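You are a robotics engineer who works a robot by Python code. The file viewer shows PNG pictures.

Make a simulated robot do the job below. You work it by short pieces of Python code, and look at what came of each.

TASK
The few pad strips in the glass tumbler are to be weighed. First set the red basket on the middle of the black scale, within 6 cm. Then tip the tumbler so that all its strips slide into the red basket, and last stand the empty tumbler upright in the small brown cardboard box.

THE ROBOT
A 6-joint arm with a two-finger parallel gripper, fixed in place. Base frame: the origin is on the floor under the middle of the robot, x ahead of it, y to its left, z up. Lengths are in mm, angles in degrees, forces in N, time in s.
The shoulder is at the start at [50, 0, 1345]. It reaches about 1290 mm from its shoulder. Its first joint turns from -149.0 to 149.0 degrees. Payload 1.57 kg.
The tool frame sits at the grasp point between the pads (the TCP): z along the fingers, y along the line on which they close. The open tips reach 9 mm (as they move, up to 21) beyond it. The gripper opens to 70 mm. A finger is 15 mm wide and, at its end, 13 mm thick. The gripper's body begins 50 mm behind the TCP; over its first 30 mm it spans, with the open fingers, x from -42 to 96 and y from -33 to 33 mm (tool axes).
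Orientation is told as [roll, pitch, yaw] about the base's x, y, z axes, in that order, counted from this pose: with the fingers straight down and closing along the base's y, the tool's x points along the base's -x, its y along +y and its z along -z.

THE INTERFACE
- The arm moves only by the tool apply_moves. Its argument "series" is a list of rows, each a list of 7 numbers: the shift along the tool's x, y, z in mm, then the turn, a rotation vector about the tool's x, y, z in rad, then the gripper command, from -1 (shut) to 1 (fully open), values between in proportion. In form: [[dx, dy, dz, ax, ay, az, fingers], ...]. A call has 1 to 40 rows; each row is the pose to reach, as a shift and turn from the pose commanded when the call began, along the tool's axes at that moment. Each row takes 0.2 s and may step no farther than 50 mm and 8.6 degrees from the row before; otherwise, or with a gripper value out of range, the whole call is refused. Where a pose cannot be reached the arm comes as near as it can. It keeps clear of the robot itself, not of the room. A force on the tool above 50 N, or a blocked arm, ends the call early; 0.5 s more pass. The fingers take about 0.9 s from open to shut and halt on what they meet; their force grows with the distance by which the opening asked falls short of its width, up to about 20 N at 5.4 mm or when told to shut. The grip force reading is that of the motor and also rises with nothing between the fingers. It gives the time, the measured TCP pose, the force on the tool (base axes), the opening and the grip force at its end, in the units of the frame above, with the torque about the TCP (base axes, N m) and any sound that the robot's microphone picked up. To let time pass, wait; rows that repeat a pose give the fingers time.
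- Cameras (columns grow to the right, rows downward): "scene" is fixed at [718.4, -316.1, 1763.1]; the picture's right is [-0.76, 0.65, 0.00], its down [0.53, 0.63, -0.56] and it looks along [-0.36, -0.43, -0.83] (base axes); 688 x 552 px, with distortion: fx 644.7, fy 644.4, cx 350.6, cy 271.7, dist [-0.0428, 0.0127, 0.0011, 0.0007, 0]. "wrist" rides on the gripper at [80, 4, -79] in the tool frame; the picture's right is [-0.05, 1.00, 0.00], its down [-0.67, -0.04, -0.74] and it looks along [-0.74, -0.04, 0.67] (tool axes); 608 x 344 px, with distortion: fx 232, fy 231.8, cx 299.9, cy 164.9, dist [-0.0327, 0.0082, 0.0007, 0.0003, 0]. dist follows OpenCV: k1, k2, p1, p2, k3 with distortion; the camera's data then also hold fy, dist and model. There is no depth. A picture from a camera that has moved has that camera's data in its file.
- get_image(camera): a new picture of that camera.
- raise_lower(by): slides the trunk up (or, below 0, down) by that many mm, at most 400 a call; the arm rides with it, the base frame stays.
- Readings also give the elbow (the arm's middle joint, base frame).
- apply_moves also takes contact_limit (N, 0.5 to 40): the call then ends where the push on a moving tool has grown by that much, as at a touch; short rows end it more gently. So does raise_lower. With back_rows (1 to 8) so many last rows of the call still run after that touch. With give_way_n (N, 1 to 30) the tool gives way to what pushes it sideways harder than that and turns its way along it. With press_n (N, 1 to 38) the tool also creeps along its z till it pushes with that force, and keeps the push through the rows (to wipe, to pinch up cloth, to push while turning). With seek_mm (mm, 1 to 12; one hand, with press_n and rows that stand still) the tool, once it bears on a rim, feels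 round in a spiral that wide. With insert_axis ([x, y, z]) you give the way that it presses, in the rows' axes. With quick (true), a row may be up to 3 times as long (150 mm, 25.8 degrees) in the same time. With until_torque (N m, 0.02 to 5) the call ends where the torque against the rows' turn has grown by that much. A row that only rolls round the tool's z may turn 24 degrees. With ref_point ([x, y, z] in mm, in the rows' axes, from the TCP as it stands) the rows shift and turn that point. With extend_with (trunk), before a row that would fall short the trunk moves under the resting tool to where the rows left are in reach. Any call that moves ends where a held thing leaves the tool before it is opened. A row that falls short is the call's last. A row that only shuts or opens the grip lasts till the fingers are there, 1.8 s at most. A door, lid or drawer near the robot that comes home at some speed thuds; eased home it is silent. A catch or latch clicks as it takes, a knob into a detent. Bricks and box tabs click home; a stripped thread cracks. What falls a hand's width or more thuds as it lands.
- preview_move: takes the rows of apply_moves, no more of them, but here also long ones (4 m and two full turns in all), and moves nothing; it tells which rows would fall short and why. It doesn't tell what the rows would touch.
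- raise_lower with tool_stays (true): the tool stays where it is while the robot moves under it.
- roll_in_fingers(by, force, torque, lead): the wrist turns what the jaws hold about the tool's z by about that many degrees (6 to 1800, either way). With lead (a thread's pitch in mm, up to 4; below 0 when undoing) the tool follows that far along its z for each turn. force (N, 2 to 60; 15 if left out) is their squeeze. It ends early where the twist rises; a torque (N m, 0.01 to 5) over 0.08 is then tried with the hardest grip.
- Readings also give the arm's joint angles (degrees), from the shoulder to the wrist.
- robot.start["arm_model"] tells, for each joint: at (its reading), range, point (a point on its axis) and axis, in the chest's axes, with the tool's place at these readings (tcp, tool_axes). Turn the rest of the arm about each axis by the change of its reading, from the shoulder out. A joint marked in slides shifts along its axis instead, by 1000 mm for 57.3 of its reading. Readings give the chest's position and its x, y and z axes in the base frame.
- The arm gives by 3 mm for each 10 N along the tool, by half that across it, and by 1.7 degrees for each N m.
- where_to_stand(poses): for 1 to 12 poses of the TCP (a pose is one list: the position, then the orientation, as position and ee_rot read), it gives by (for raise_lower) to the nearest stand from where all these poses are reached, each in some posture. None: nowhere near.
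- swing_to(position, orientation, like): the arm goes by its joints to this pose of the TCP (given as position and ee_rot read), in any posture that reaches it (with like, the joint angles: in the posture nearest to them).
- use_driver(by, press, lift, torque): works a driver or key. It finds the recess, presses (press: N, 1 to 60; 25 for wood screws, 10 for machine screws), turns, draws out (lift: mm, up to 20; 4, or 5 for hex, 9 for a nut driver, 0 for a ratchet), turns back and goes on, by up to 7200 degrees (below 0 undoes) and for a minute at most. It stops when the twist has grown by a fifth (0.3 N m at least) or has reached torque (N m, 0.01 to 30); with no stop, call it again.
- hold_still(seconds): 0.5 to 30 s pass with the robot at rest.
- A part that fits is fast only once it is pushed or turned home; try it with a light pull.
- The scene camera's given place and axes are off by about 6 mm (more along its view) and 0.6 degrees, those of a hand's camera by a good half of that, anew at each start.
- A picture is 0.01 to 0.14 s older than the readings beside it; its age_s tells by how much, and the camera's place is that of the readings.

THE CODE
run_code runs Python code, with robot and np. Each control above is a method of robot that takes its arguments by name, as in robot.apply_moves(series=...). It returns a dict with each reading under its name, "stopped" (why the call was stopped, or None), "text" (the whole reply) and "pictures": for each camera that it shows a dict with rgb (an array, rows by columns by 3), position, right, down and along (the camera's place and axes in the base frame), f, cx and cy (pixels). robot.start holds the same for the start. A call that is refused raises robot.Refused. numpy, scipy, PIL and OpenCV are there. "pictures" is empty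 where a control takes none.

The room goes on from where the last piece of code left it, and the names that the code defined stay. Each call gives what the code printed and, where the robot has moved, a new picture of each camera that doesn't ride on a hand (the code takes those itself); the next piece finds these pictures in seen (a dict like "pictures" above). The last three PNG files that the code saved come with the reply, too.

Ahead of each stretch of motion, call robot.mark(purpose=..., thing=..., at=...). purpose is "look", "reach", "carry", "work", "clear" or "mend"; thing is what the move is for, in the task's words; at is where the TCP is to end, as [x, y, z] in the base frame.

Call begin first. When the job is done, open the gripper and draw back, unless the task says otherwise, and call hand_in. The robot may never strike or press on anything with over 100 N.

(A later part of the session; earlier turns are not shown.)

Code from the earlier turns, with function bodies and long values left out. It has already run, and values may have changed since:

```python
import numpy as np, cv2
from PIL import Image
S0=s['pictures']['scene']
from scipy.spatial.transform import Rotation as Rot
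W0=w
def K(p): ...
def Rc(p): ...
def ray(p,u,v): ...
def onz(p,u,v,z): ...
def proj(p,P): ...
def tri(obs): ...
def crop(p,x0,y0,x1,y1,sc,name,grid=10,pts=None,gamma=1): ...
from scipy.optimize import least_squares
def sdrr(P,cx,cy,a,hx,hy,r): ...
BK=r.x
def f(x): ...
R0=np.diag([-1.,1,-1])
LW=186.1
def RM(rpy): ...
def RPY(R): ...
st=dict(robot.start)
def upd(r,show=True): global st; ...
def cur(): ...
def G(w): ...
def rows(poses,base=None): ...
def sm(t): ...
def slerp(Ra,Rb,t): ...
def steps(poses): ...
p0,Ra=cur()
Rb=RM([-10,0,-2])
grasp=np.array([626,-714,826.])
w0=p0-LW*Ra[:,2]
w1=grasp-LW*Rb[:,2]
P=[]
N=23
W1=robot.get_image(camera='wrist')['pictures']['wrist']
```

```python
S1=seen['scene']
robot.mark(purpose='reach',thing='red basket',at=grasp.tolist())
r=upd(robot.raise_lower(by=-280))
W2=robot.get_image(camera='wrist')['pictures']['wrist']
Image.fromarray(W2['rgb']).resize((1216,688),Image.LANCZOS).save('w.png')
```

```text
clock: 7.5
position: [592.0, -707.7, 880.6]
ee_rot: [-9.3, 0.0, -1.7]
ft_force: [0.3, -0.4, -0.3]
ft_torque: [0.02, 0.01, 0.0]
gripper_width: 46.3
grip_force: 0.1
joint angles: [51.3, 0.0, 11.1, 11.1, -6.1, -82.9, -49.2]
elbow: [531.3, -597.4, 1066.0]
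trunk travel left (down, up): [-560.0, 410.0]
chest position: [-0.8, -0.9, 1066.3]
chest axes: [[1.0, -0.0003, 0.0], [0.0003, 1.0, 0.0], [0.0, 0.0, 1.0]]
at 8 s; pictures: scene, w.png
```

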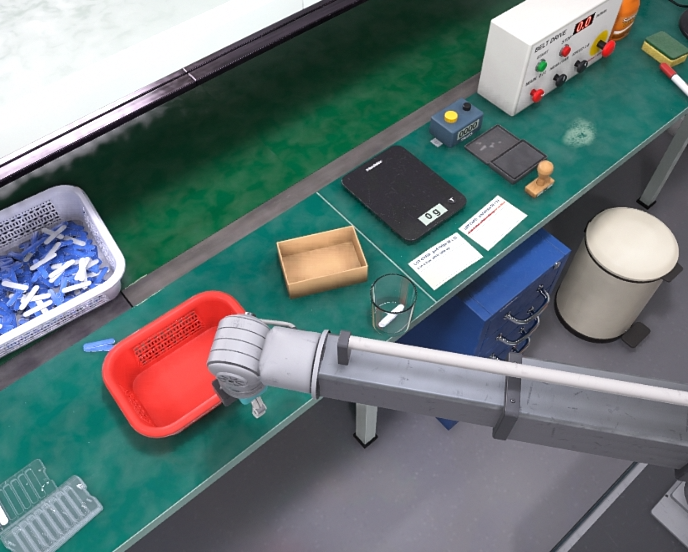

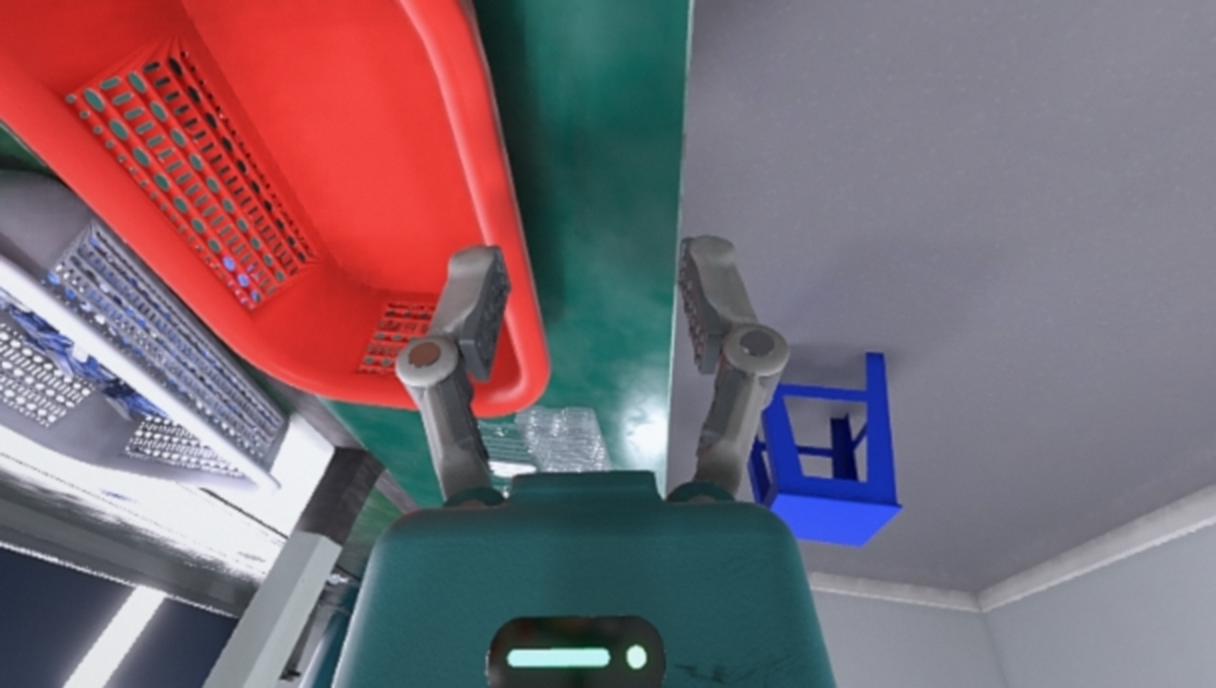

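```python
S2=robot.get_image(camera='scene')['pictures']['scene']
W2b=robot.get_image(camera='wrist')['pictures']['wrist']
def redmask(p):
    a=p['rgb'].astype(float); return ((a[...,0]>1.35*a[...,1])&(a[...,0]>1.35*a[...,2])&(a[...,0]>125)).astype(np.uint8)
def redc(p):
    cs,_=cv2.findContours(redmask(p),cv2.RETR_EXTERNAL,cv2.CHAIN_APPROX_NONE); return max(cs,key=cv2.contourArea)[:,0].astype(float)
for n,p in (('S0',S0),('S1',S1),('seen',seen['scene']),('S2',S2),('W2',W2),('W2b',W2b)): print(n,redc(p).mean(0))
c0=redc(S0)[::6]; c1=np.array([q for q in redc(W1)[::4] if q[1]>2])
c2=np.array([q for q in redc(S2)[::5] if not(q[0]>200 and q[1]>310)])
c3=np.array([q for q in redc(W2b)[::8] if q[1]>2 and q[0]>2 and not(190<q[0]<260 and q[1]>115)])
def f(x): return [sdrr(onz(S0,*q,x[6]),*x[:6]) for q in c0]+[sdrr(onz(W1,*q,x[6]),*x[:6]) for q in c1]+[sdrr(onz(S2,*q,x[6]),*x[7:10],*x[3:6]) for q in c2]+[sdrr(onz(W2b,*q,x[6]),*x[7:10],*x[3:6]) for q in c3]
r=least_squares(f,[*BK,623,-845,0],loss='soft_l1'); print(r.x,np.degrees(r.x[[2,9]]),np.std(r.fun)); B2=r.x
for q in c3: print(q,onz(W2b,*q,B2[6]),end='; ')
crop(S2,90,275,300,450,6,'a.png')
```

```text
S0 [197.1 383.6]
S1 [197.7 382.2]
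seen [175.8 360.7]
S2 [175.8 360.7]
W2 [164.2  99.3]
W2b [164.2  99.2]
[ 623.6 -803.    -0.1  124.    96.3   55.8  830.5  619.3 -843.2   -0. ] [-3.9 -1.5] 2.4335960763285622
[ 4. 63.] [ 566.5 -937.7  830.5]; [12. 71.] [ 572.6 -938.1  830.5]; [19. 78.] [ 578.2 -938.5  830.5]; [27. 85.] [ 584.1 -937.7  830.5]; [35. 93.] [ 591.3 -938.   830.5]; [ 42. 101.] [ 598.9 -939.4  830.5]; [ 50. 109.] [ 606.9 -939.8  830.5]; [ 57. 116.] [ 614.4 -940.   830.5]; [ 65. 124.] [ 623.4 -940.3  830.5]; [ 72. 130.] [ 630.5 -939.3  830.5]; [ 79. 138.] [ 640.7 -940.9  830.5]; [ 86. 144.] [ 648.7 -939.8  830.5]; [ 94. 152.] [ 660.1 -940.1  830.5]; [101. 160.] [ 672.4 -941.9  830.5]; [109. 168.] [ 685.6 -942.4  830.5]; [117. 175.] [ 697.9 -941.2  830.5]; [125. 181.] [ 708.8 -938.4  830.5]; [133. 186.] [ 718.1 -933.7  830.5]; [141. 191.] [ 727.7 -928.9  830.5]; [149. 194.] [ 732.9 -920.6  830.5]; [157. 196.] [ 735.7 -910.7  830.5]; [165. 199.] [ 741.  -902.2  830.5]; [173. 200.] [ 741.3 -890.8  830.5]; [181. 201.] [ 741.6 -879.6  830.5]; [189. 202.] [ 741.9 -868.6  830.5]; [265. 202.] [ 724.  -766.6  830.5]; [271. 194.] [ 707.2 -756.7  830.5]; [274. 186.] [ 692.6 -751.   830.5]; [273. 178.] [ 679.9 -749.8  830.5]; [272. 170.] [ 668.2 -748.6  830.5]; [270. 162.] [ 657.5 -748.5  830.5]; [269. 154.] [ 647.5 -747.6  830.5]; [267. 146.] [ 638.3 -747.5  830.5]; [265. 138.] [ 629.8 -747.4  830.5]; [263. 130.] [ 621.7 -747.4  830.5]; [262. 122.] [ 614.2 -746.6  830.5]; [260. 114.] [ 607.1 -746.6  830.5]; [258. 106.] [ 600.4 -746.6  830.5]; [256.  98.] [ 594.2 -746.6  830.5]; [255.  90.] [ 588.2 -745.9  830.5]; [253.  82.] [ 582.6 -745.9  830.5]; [251.  74.] [ 577.3 -745.9  830.5]; [248.  66.] [ 572.2 -746.5  830.5]; [248.  58.] [ 567.4 -745.3  830.5]; [246.  50.] [ 562.9 -745.3  830.5]; [245.  42.] [ 558.5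 -744.8  830.5]; [243.  34.] [ 554.4 -744.8  830.5]; [241.  26.] [ 550.4 -744.9  830.5]; [238.  18.] [ 546.5 -745.4  830.5]; [236.  10.] [ 542.9 -745.5  830.5];
at 8 s; pictures: a.png
```

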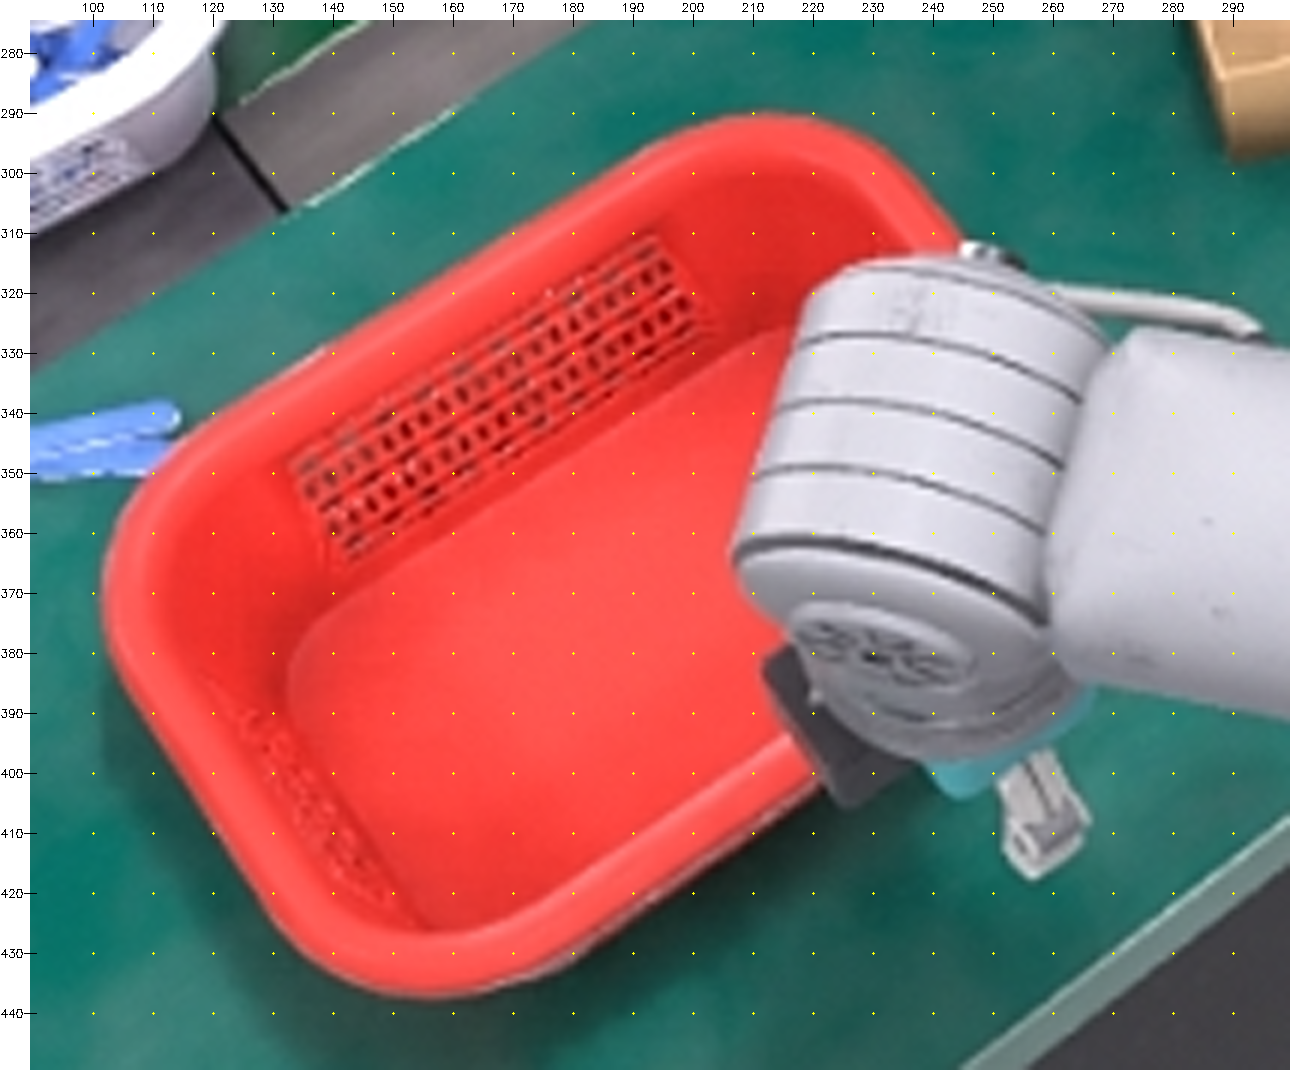

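```python
def flat(target_xy,Rb,g0,g1,N,ease=sm):
    p0,Ra=cur(); w0=p0-LW*Ra[:,2]; w1=np.array([*target_xy,0.])-LW*Rb[:,2]; w1[2]=w0[2]; P=[]
    for i in range(1,N+1):
        t=ease(i/N); R=slerp(Ra,Rb,t); P.append((w0+(w1-w0)*t+LW*R[:,2],R,g0+(g1-g0)*t))
    return P
P=flat([621,-756],RM([-10,0,-1.5]),G(46),G(46),4); print(steps(P),P[-1][0])
robot.mark(purpose='reach',thing='red basket',at=[621,-756,826])
r=upd(robot.apply_moves(series=rows(P)))
W3=robot.get_image(camera='wrist')['pictures']['wrist']
crop(W3,170,0,420,230,5,'w.png')
crop(W2b,170,0,420,230,5,'w2.png')
```

```text
(np.float64(19.4), np.float64(0.3)) [ 621. -756.  881.]
clock: 8.8
position: [620.0, -758.0, 882.0]
ee_rot: [-10.0, -0.1, -1.8]
ft_force: [0.1, -0.1, -0.6]
ft_torque: [0.0, -0.01, 0.04]
gripper_width: 46.3
grip_force: 0.1
joint angles: [51.8, 0.0, 12.7, 12.7, -6.4, -82.3, -49.6]
elbow: [560.8, -647.0, 1064.7]
joints allow a turn about the tool's z of: [220.0, -120.0]
trunk travel left (down, up): [-560.0, 410.0]
chest position: [-0.9, -0.9, 1066.7]
chest axes: [[1.0, -0.0003, 0.0], [0.0003, 1.0, 0.0], [0.0, 0.0, 1.0]]
at 9 s; pictures: scene, w.png, w2.png
```

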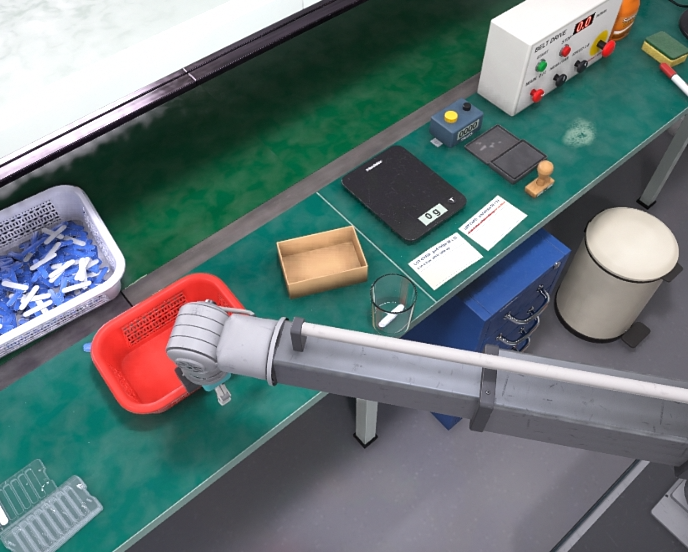

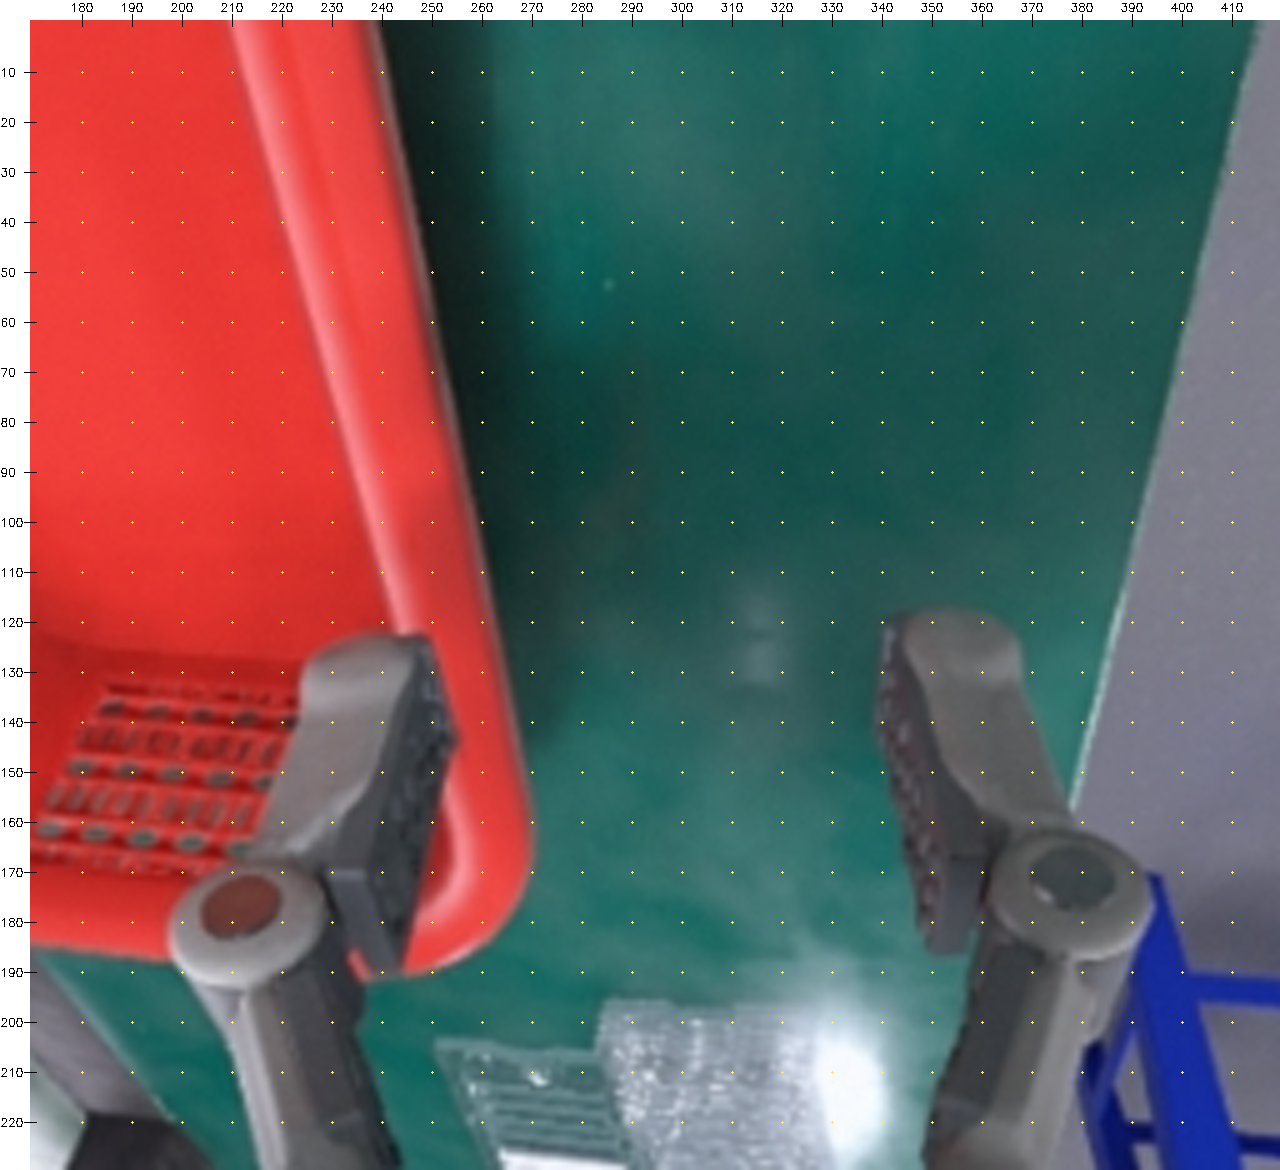

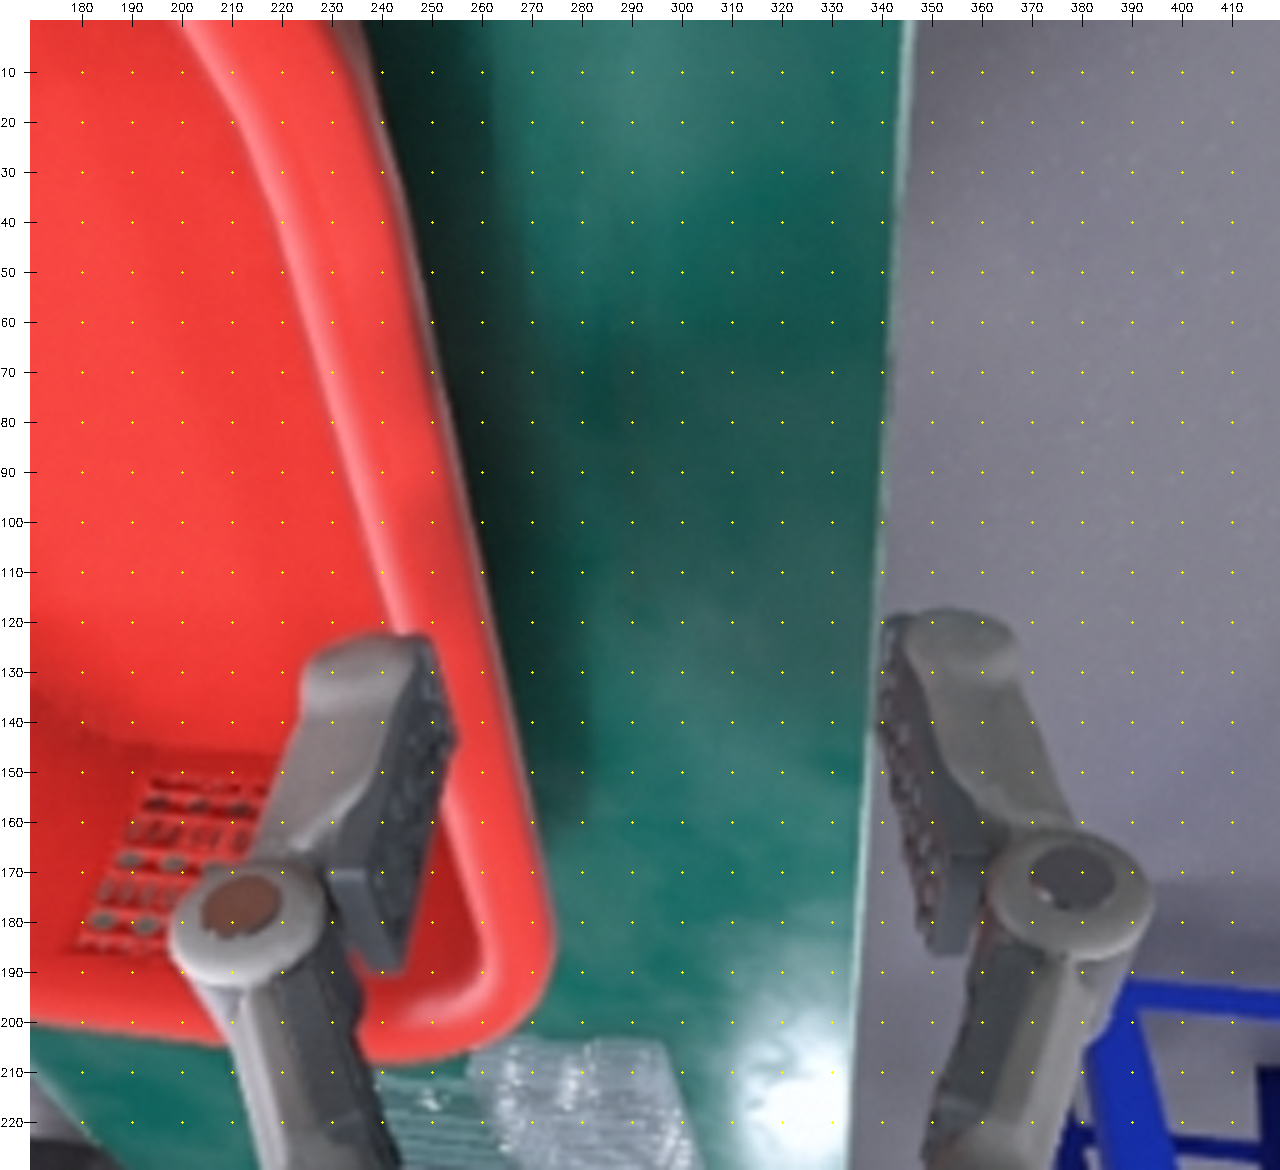

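```python
S3=seen['scene']
def fitS(p,keep,x0):
    c=np.array([q for q in redc(p)[::3] if keep(q)])
    r=least_squares(lambda x:[sdrr(onz(p,*q,B2[6]),*x,*B2[3:6]) for q in c],x0,loss='cauchy',f_scale=3); return r.x[:2],round(np.degrees(r.x[2]),1),round(np.median(abs(r.fun)),1)
print(fitS(S0,lambda q:not(q[0]>211 and q[1]>312),[620,-803,0]))
print(fitS(S2,lambda q:not(q[0]>200 and q[1]>295),[620,-843,0]))
print(fitS(S3,lambda q:not(q[0]>163 and q[1]>295),[615,-890,0]))
r=upd(robot.hold_still(seconds=1.0))
S4=robot.get_image(camera='scene')['pictures']['scene']; W4=robot.get_image(camera='wrist')['pictures']['wrist']
print(fitS(S4,lambda q:not(q[0]>163 and q[1]>295),[615,-890,0]))
print(redc(W3).mean(0),redc(W4).mean(0))
Image.fromarray(W4['rgb']).resize((1216,688),Image.LANCZOS).save('w.png')
crop(S4,70,255,290,430,6,'a.png')
```

```text
(array([ 622.7, -799.9]), np.float64(-1.6), np.float64(0.4))
(array([ 619.1, -842.9]), np.float64(-0.8), np.float64(0.4))
(array([ 615.7, -889.8]), np.float64(-1.5), np.float64(0.6))
clock: 9.8
position: [620.5, -758.5, 882.0]
ee_rot: [-10.0, -0.1, -1.8]
ft_force: [0.0, -0.1, -0.5]
mean force: [-0.33, -0.18, -0.26]
ft_torque: [-0.03, 0.0, 0.01]
gripper_width: 46.3
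grip_force: 0.1
joint angles: [51.8, 0.0, 12.7, 12.7, -6.4, -82.3, -49.6]
elbow: [559.4, -642.8, 1065.6]
trunk travel left (down, up): [-560.0, 410.0]
chest position: [-0.8, -1.0, 1066.7]
chest axes: [[1.0, -0.0002, -0.0001], [0.0002, 1.0, 0.0], [0.0001, 0.0, 1.0]]
(array([ 615.9, -889.8]), np.float64(-1.5), np.float64(0.7))
[157.1  85.4] [155.8  83.9]
at 10 s; pictures: scene, w.png, a.png
```

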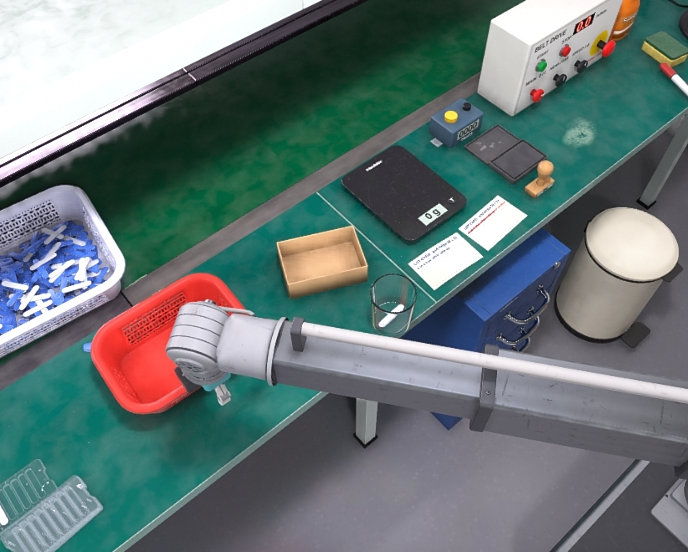

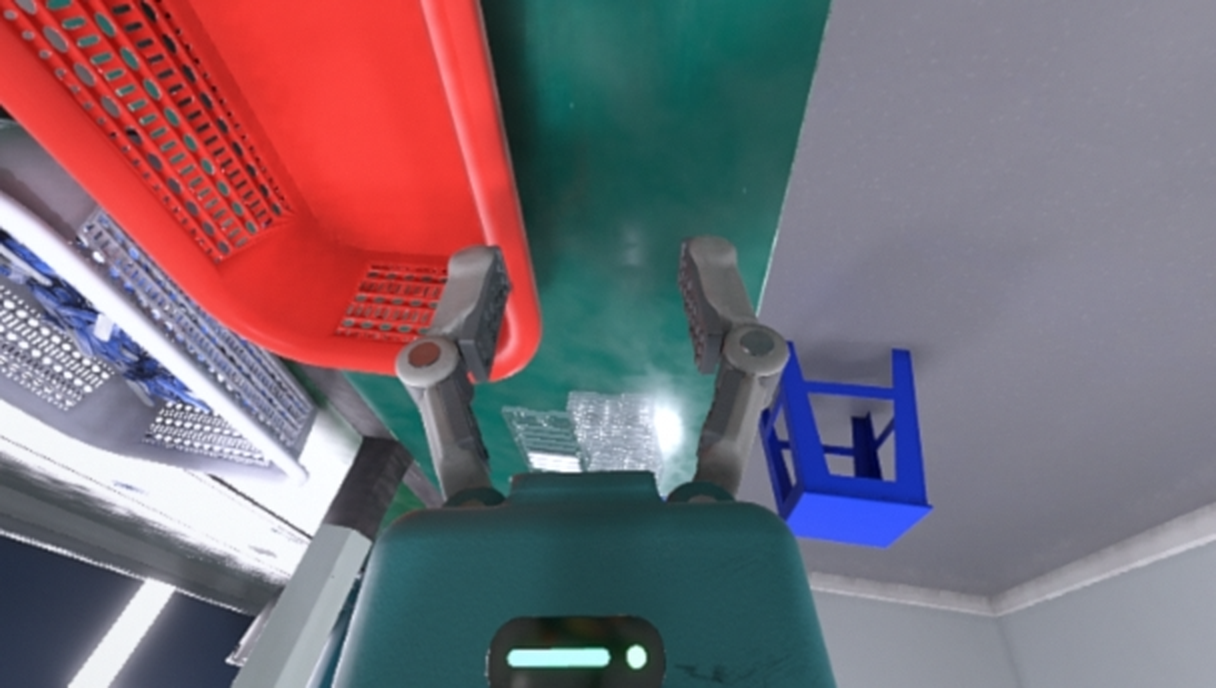

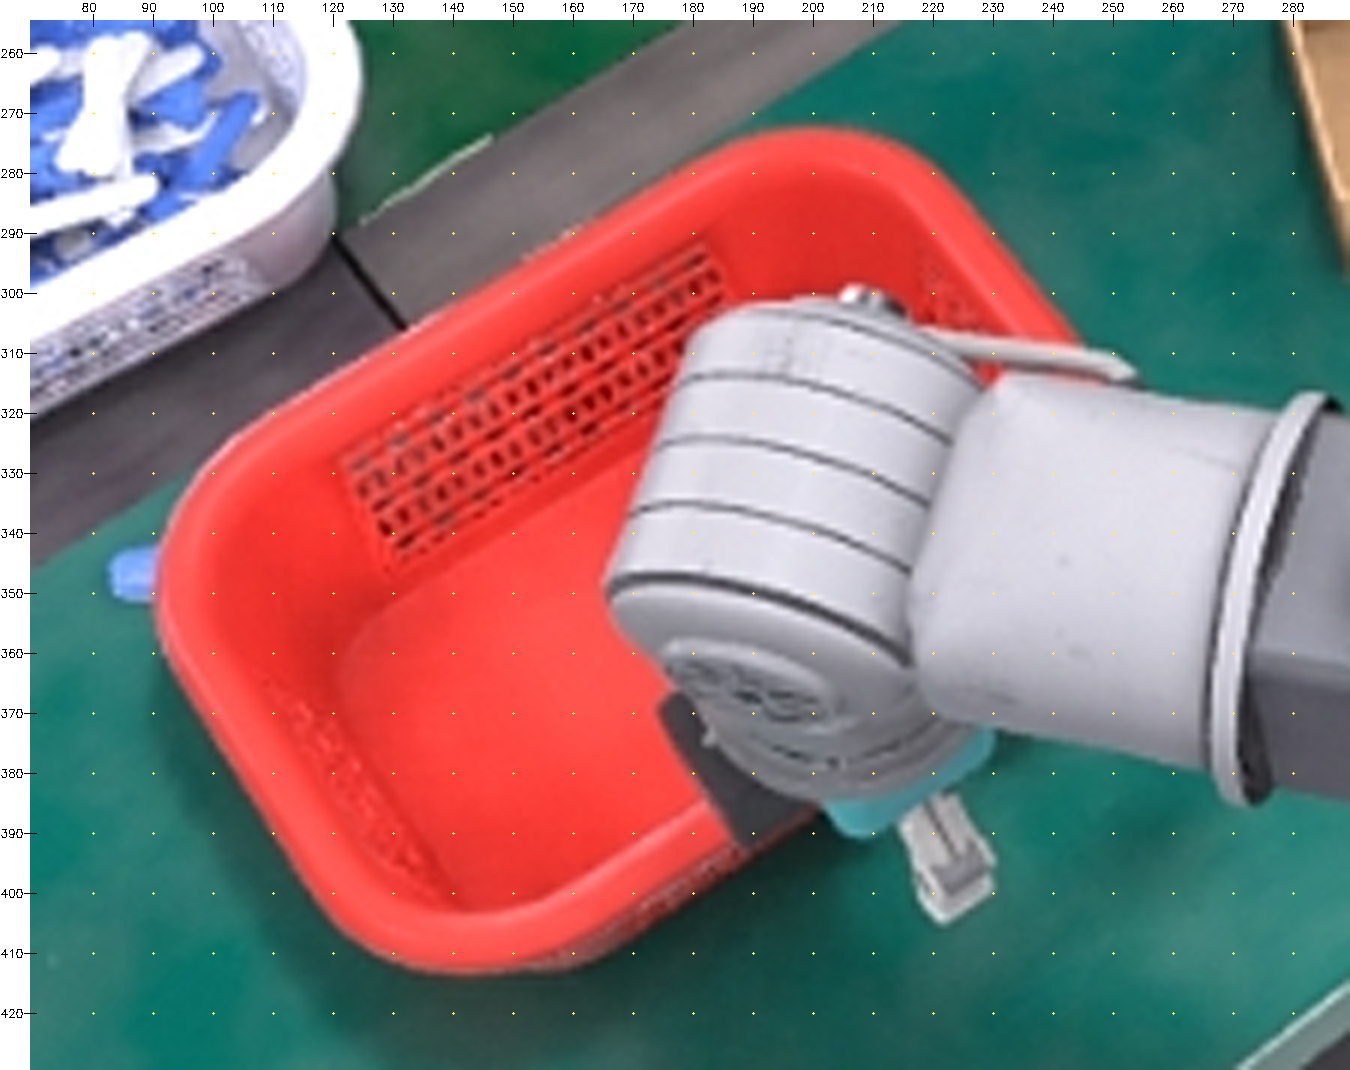

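```python
for q in [(239,0),(249.5,50),(260,100),(209,0),(223,50),(237,100)]: print(onz(W3,*q,828))
P=flat([618,-805],RM([-10,0,-1.7]),G(46),G(46),4); print(steps(P),P[-1][0])
robot.mark(purpose='reach',thing='red basket',at=[618,-805,826])
r=upd(robot.apply_moves(series=rows(P)))
W5=robot.get_image(camera='wrist')['pictures']['wrist']
crop(W5,170,0,420,230,5,'w.png')
```

```text
[ 567.1 -792.7  828. ]
[ 591.9 -793.3  828. ]
[ 625.3 -794.2  828. ]
[ 566.2 -809.   828. ]
[ 591.5 -809.9  828. ]
[ 625.6 -811.3  828. ]
(np.float64(16.0), np.float64(0.0)) [ 618. -805.  882.]
clock: 11.0
position: [617.2, -803.5, 882.0]
ee_rot: [-10.0, -0.1, -1.8]
ft_force: [0.1, 0.4, 0.5]
ft_torque: [0.0, 0.05, 0.03]
gripper_width: 46.3
grip_force: 0.0
joint angles: [53.6, 0.0, 13.7, 13.7, -6.1, -82.1, -51.4]
elbow: [560.8, -690.9, 1063.5]
joints allow a turn about the tool's z of: [220.0, -120.0]
trunk travel left (down, up): [-560.0, 410.0]
chest position: [-0.8, -0.9, 1066.7]
chest axes: [[1.0, -0.0002, -0.0001], [0.0002, 1.0, 0.0], [0.0001, 0.0, 1.0]]
at 11 s; pictures: scene, w.png
```

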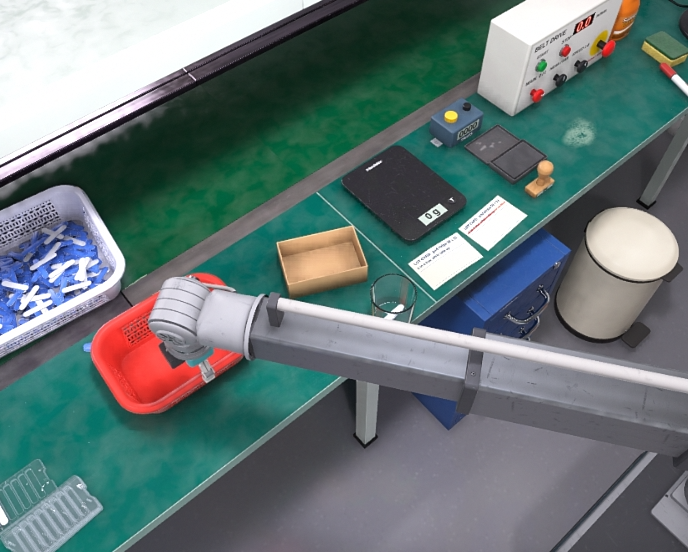

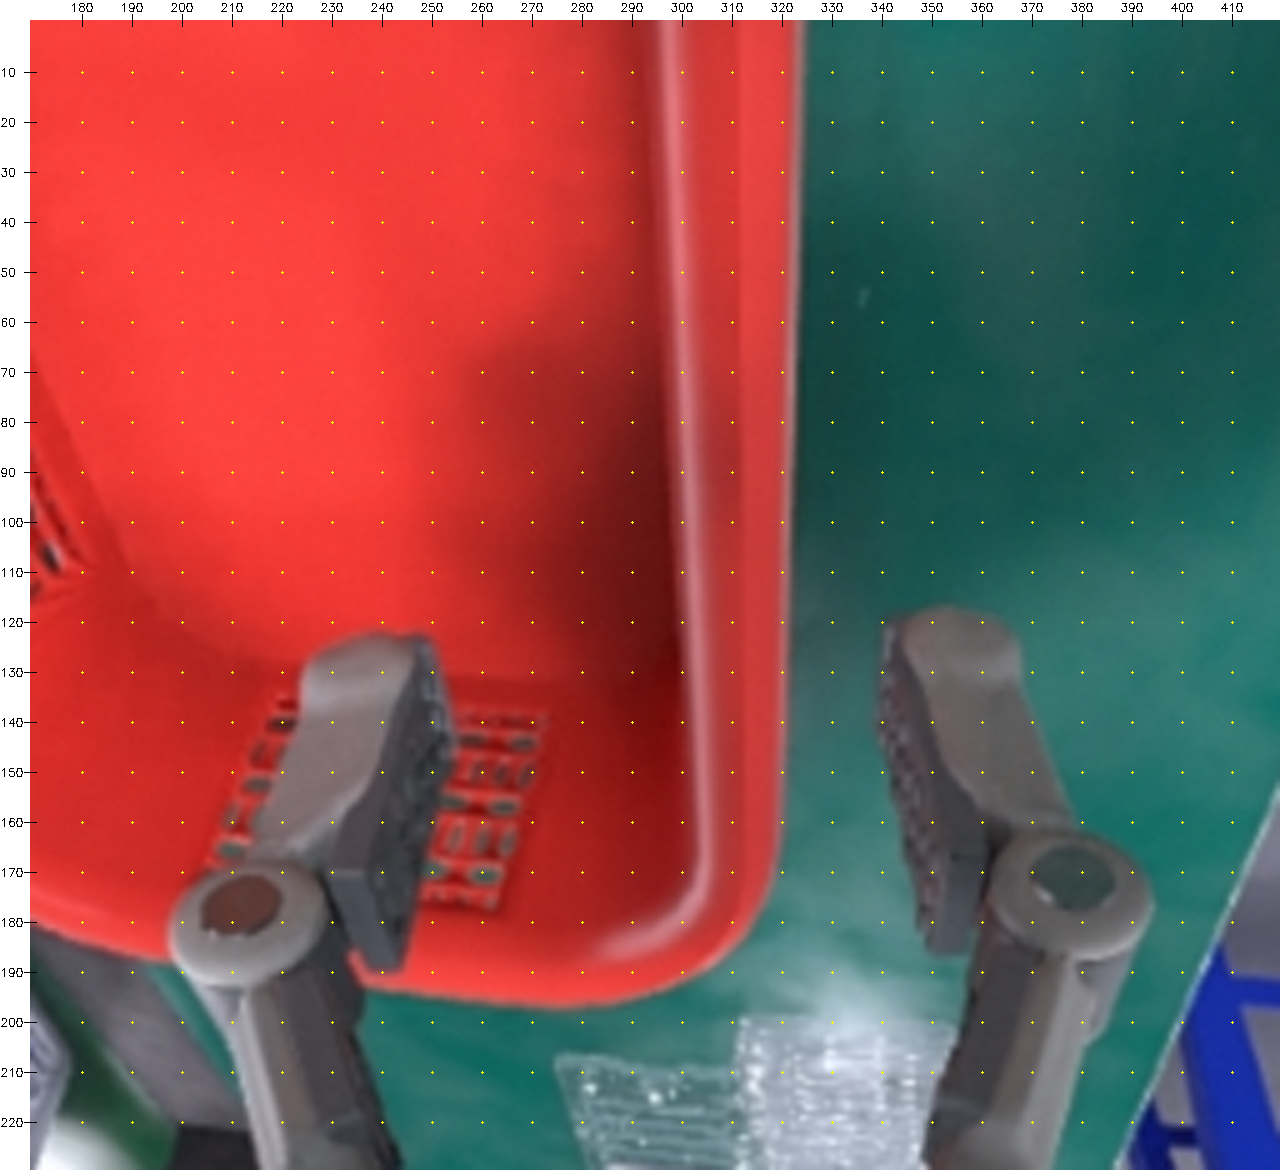

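```python
for z in (820,824,828,832,836):
    print(z,'outer',onz(W3,249.5,50,z),onz(W5,323.2,50,z),'inner',onz(W3,223,50,z),onz(W5,296,50,z))
print(tri([(W3,285.3,52.5),(W5,336.3,55)]))
print(tri([(W3,271.3,211),(W5,294.5,215),(W2b,250,215)]))
```

```text
820 outer [ 595.  -796.8  820. ] [ 592.4 -798.2  820. ] inner [ 594.6 -814.5  820. ] [ 592.2 -814.2  820. ]
824 outer [ 593.4 -795.1  824. ] [ 590.8 -797.7  824. ] inner [ 593.  -812.2  824. ] [ 590.6 -813.3  824. ]
828 outer [ 591.9 -793.3  828. ] [ 589.2 -797.3  828. ] inner [ 591.5 -809.9  828. ] [ 589.  -812.4  828. ]
832 outer [ 590.3 -791.6  832. ] [ 587.6 -796.9  832. ] inner [ 589.9 -807.7  832. ] [ 587.4 -811.5  832. ]
836 outer [ 588.7 -789.8  836. ] [ 586.  -796.4  836. ] inner [ 588.3 -805.4  836. ] [ 585.8 -810.6  836. ]
(array([ 626.5, -794.6,  746.6]), [0.3, 0.3])
(array([ 927.6, -864.4,  742.6]), [0.5, 0.8, 1.2])
at 11 s; pictures: none, as the robot has not moved
```

```python
robot.mark(purpose='reach',thing='red basket',at=[617,-804,821])
r=upd(robot.raise_lower(by=-61))
W6=robot.get_image(camera='wrist')['pictures']['wrist']
m=redmask(W6); e=[np.where(m[v,:450])[0].max() for v in (10,50,90)]
E=[onz(W6,u,v,820) for u,v in zip(e,(10,50,90))]; print(e,E)
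if abs(E[1][1]+797)<6 and r['stopped'] is None:
    r=upd(robot.apply_moves(series=[[0,0,0,0,0,0,-1]]))
W7=robot.get_image(camera='wrist')['pictures']['wrist']
Image.fromarray(np.vstack([W6['rgb'],W7['rgb']])).resize((1216,1376),Image.LANCZOS).save('w.png')
```

```text
clock: 12.0
position: [617.8, -803.7, 819.6]
ee_rot: [-10.0, -0.1, -1.8]
ft_force: [-0.3, -0.4, -0.2]
ft_torque: [-0.04, 0.0, 0.01]
gripper_width: 46.3
grip_force: 0.0
joint angles: [53.6, 0.0, 13.7, 13.7, -6.2, -82.0, -51.4]
elbow: [557.9, -690.3, 1004.1]
trunk travel left (down, up): [-499.0, 471.0]
chest position: [0.7, -0.6, 1003.4]
chest axes: [[1.0, -0.0002, -0.0003], [0.0002, 1.0, 0.0002], [0.0003, -0.0002, 1.0]]
[np.int64(305), np.int64(306), np.int64(307)] [array([ 558.2, -797.2,  820. ]), array([ 569.7, -797.7,  820. ]), array([ 584.3, -798.3,  820. ])]
clock: 13.0
position: [616.7, -803.9, 820.5]
ee_rot: [-10.5, -0.1, -1.8]
ft_force: [0.2, -2.7, 5.3]
mean force: [0.27, -0.88, 1.36]
ft_torque: [-0.25, -0.01, 0.03]
gripper_width: 15.5
grip_force: 19.6
joint angles: [53.6, 0.0, 13.7, 13.7, -6.4, -81.7, -51.4]
elbow: [557.7, -689.3, 1004.6]
joints allow a turn about the tool's z of: [220.0, -120.0]
trunk travel left (down, up): [-499.0, 471.0]
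chest position: [-0.4, -0.5, 1004.3]
chest axes: [[1.0, -0.0002, 0.0002], [0.0002, 1.0, -0.0001], [-0.0002, 0.0001, 1.0]]
at 13 s; pictures: scene, w.png
```

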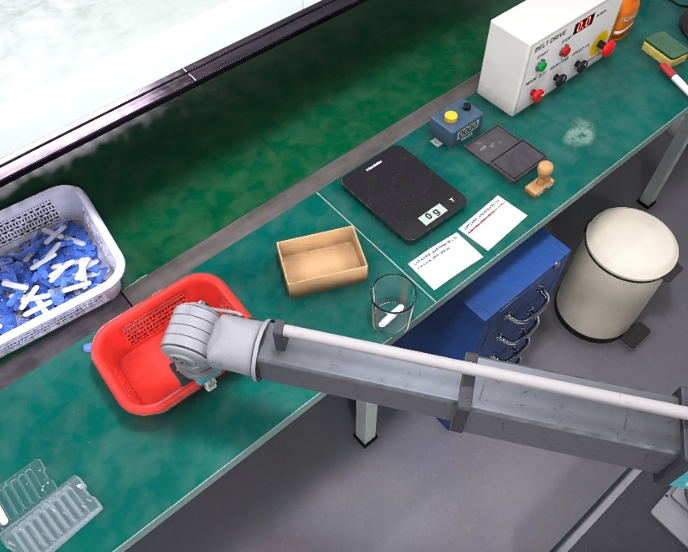

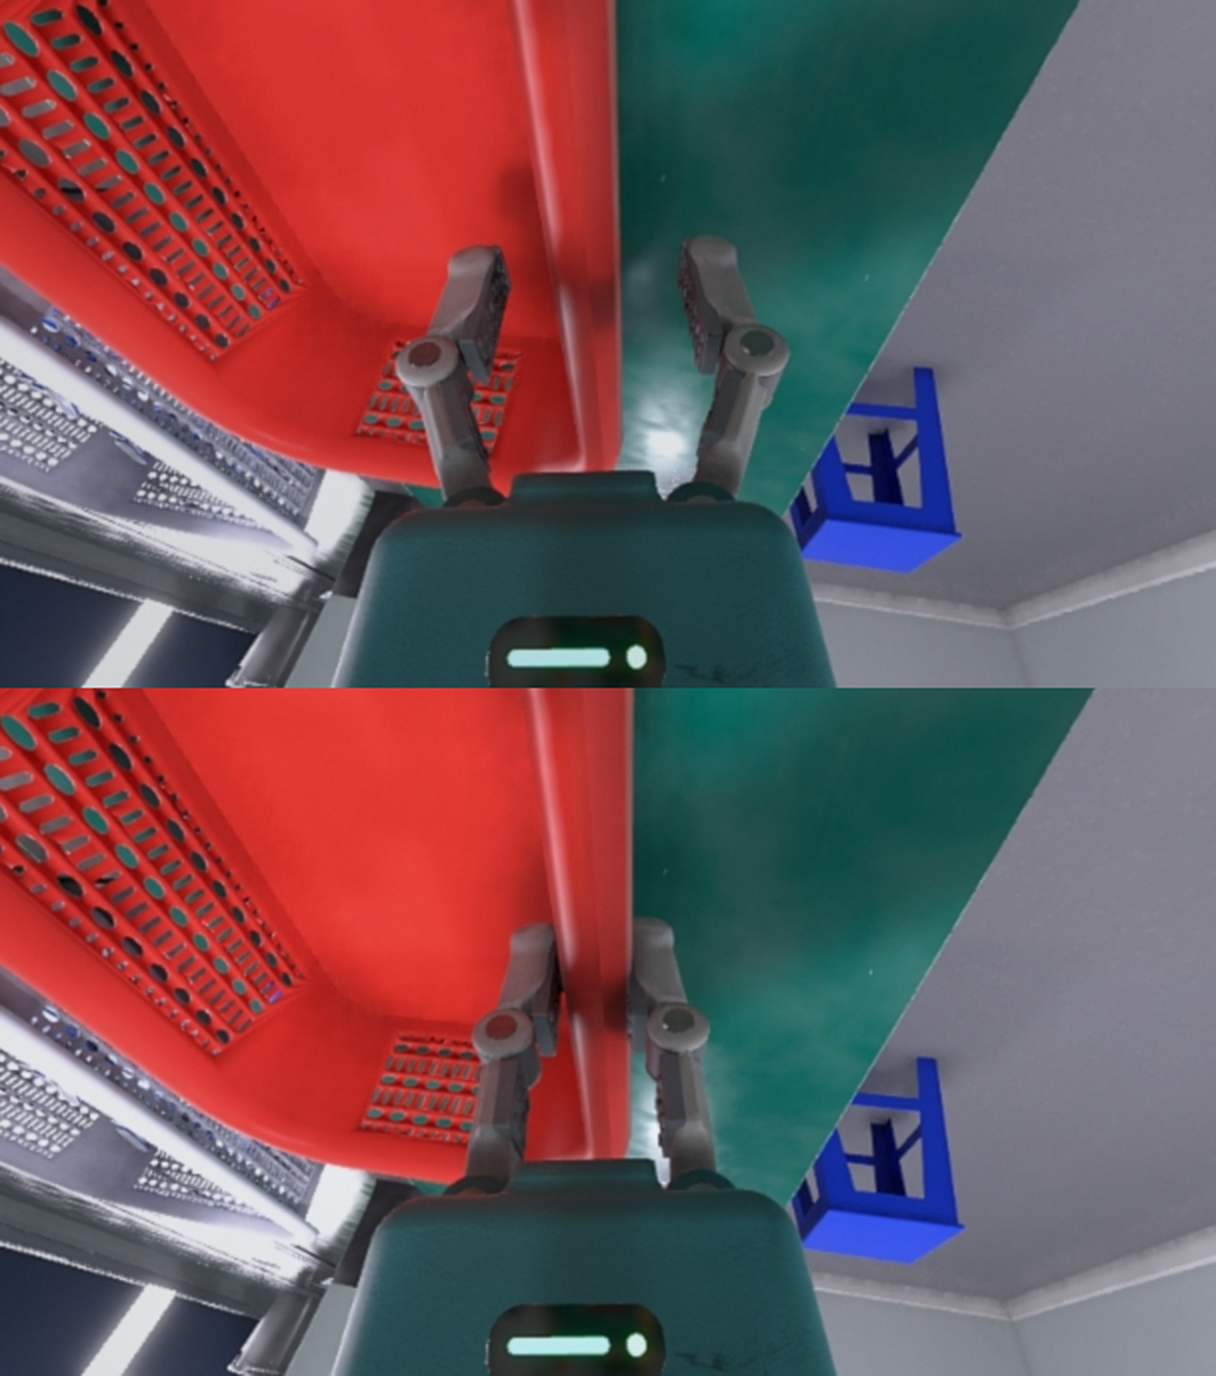

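```python
pg,Rg=cur()
robot.mark(purpose='carry',thing='red basket',at=[70,-840,837])
r=upd(robot.raise_lower(by=115))
W8=robot.get_image(camera='wrist')['pictures']['wrist']
Image.fromarray(np.vstack([W7['rgb'],W8['rgb']])).resize((1216,1376),Image.LANCZOS).save('w.png')
```

```text
clock: 14.9
position: [617.2, -804.1, 935.9]
ee_rot: [-9.9, -0.1, -1.8]
ft_force: [0.4, 0.1, -1.2]
ft_torque: [0.06, -0.05, -0.02]
gripper_width: 15.1
grip_force: 19.9
joint angles: [53.6, 0.0, 13.7, 13.7, -6.1, -82.1, -51.4]
elbow: [556.8, -690.1, 1119.1]
trunk travel left (down, up): [-614.0, 356.0]
chest position: [-0.2, -1.4, 1118.0]
chest axes: [[1.0, -0.0001, -0.0002], [0.0001, 1.0, 0.0002], [0.0002, -0.0002, 1.0]]
at 15 s; pictures: scene, w.png
```

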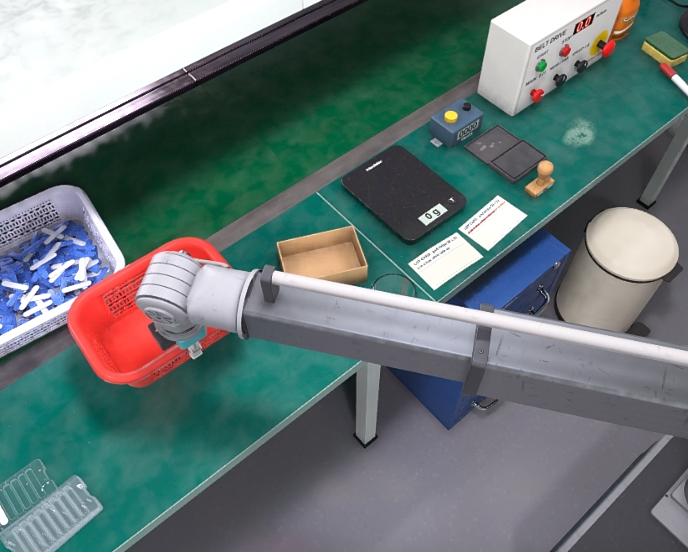

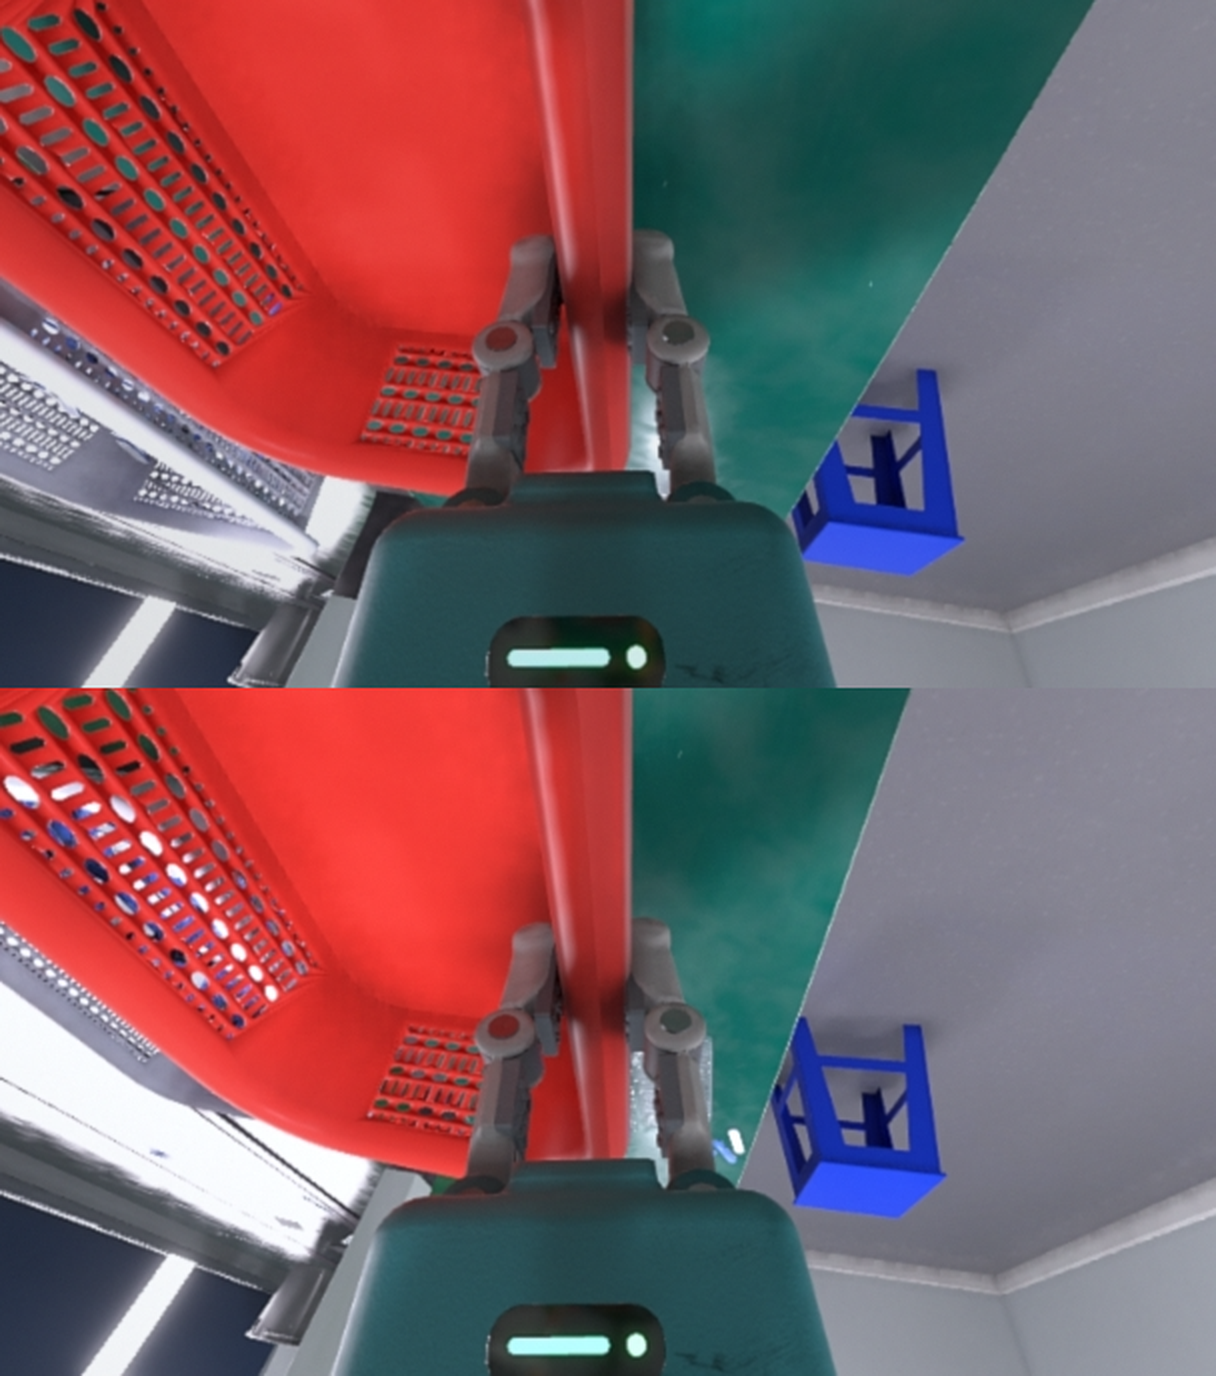

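```python
p8,R8=cur()
# grille corners on the far wall: intersect W7 ray with the far wall, then find the turn about tool x
def farwall(p,u,v):
    o,d=ray(p,u,v); ts=np.linspace(100,400,3000); X=o+ts[:,None]*d
    yw=-888-80+(824-X[:,2])*0.22-(X[:,0]-616)*0.03; return X[np.argmin(abs(X[:,1]-yw))]
pr=[((152.5,147.5),(161.5,141)),((110,186),(117.5,179))]
for a,b in pr:
    X=farwall(W7,*a); T=Rg.T@(X-pg)
    es=[(np.linalg.norm(proj(W8,p8+R8@Rot.from_euler('x',an,degrees=True).apply(T))[0]-b),an) for an in np.arange(-10,10,.25)]
    print(X,min(es))
# rail behind the belt (a line along x)
def yz(obs):
    A=[];b=[]
    for p,u,v in obs:
        o,d=ray(p,u,v); n=np.array([d[2],-d[1]]); n/=np.linalg.norm(n); A.append(n); b.append(n@o[1:])
    return np.linalg.lstsq(np.array(A),np.array(b),rcond=None)[0]
for z in (760,850,950,1050): print(z,onz(S0,190,78,z),onz(S0,350,5,z))
Image.fromarray(np.vstack([W0['rgb'],W1['rgb']])[:,:304]).resize((608,1376),Image.LANCZOS).save('w.png')
print(yz([(S0,185,68),(W0,0,140),(W1,0,30)]))
```

```text
[ 673.6 -958.5  772.9] (np.float64(0.7854461967020429), np.float64(-3.75))
[ 674.3 -968.6  818.7] (np.float64(1.3757557889819767), np.float64(-2.75))
760 [  208.5 -1515.8   760. ] [ -274.9 -1495.6   760. ]
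850 [  254.3 -1408.1   850. ] [ -185.8 -1389.7   850. ]
950 [  305.1 -1288.6   950. ] [  -86.8 -1272.2   950. ]
1050 [  355.9 -1169.   1050. ] [   12.3 -1154.6  1050. ]
[-1653.5   680.3]
at 15 s; pictures: w.png
```

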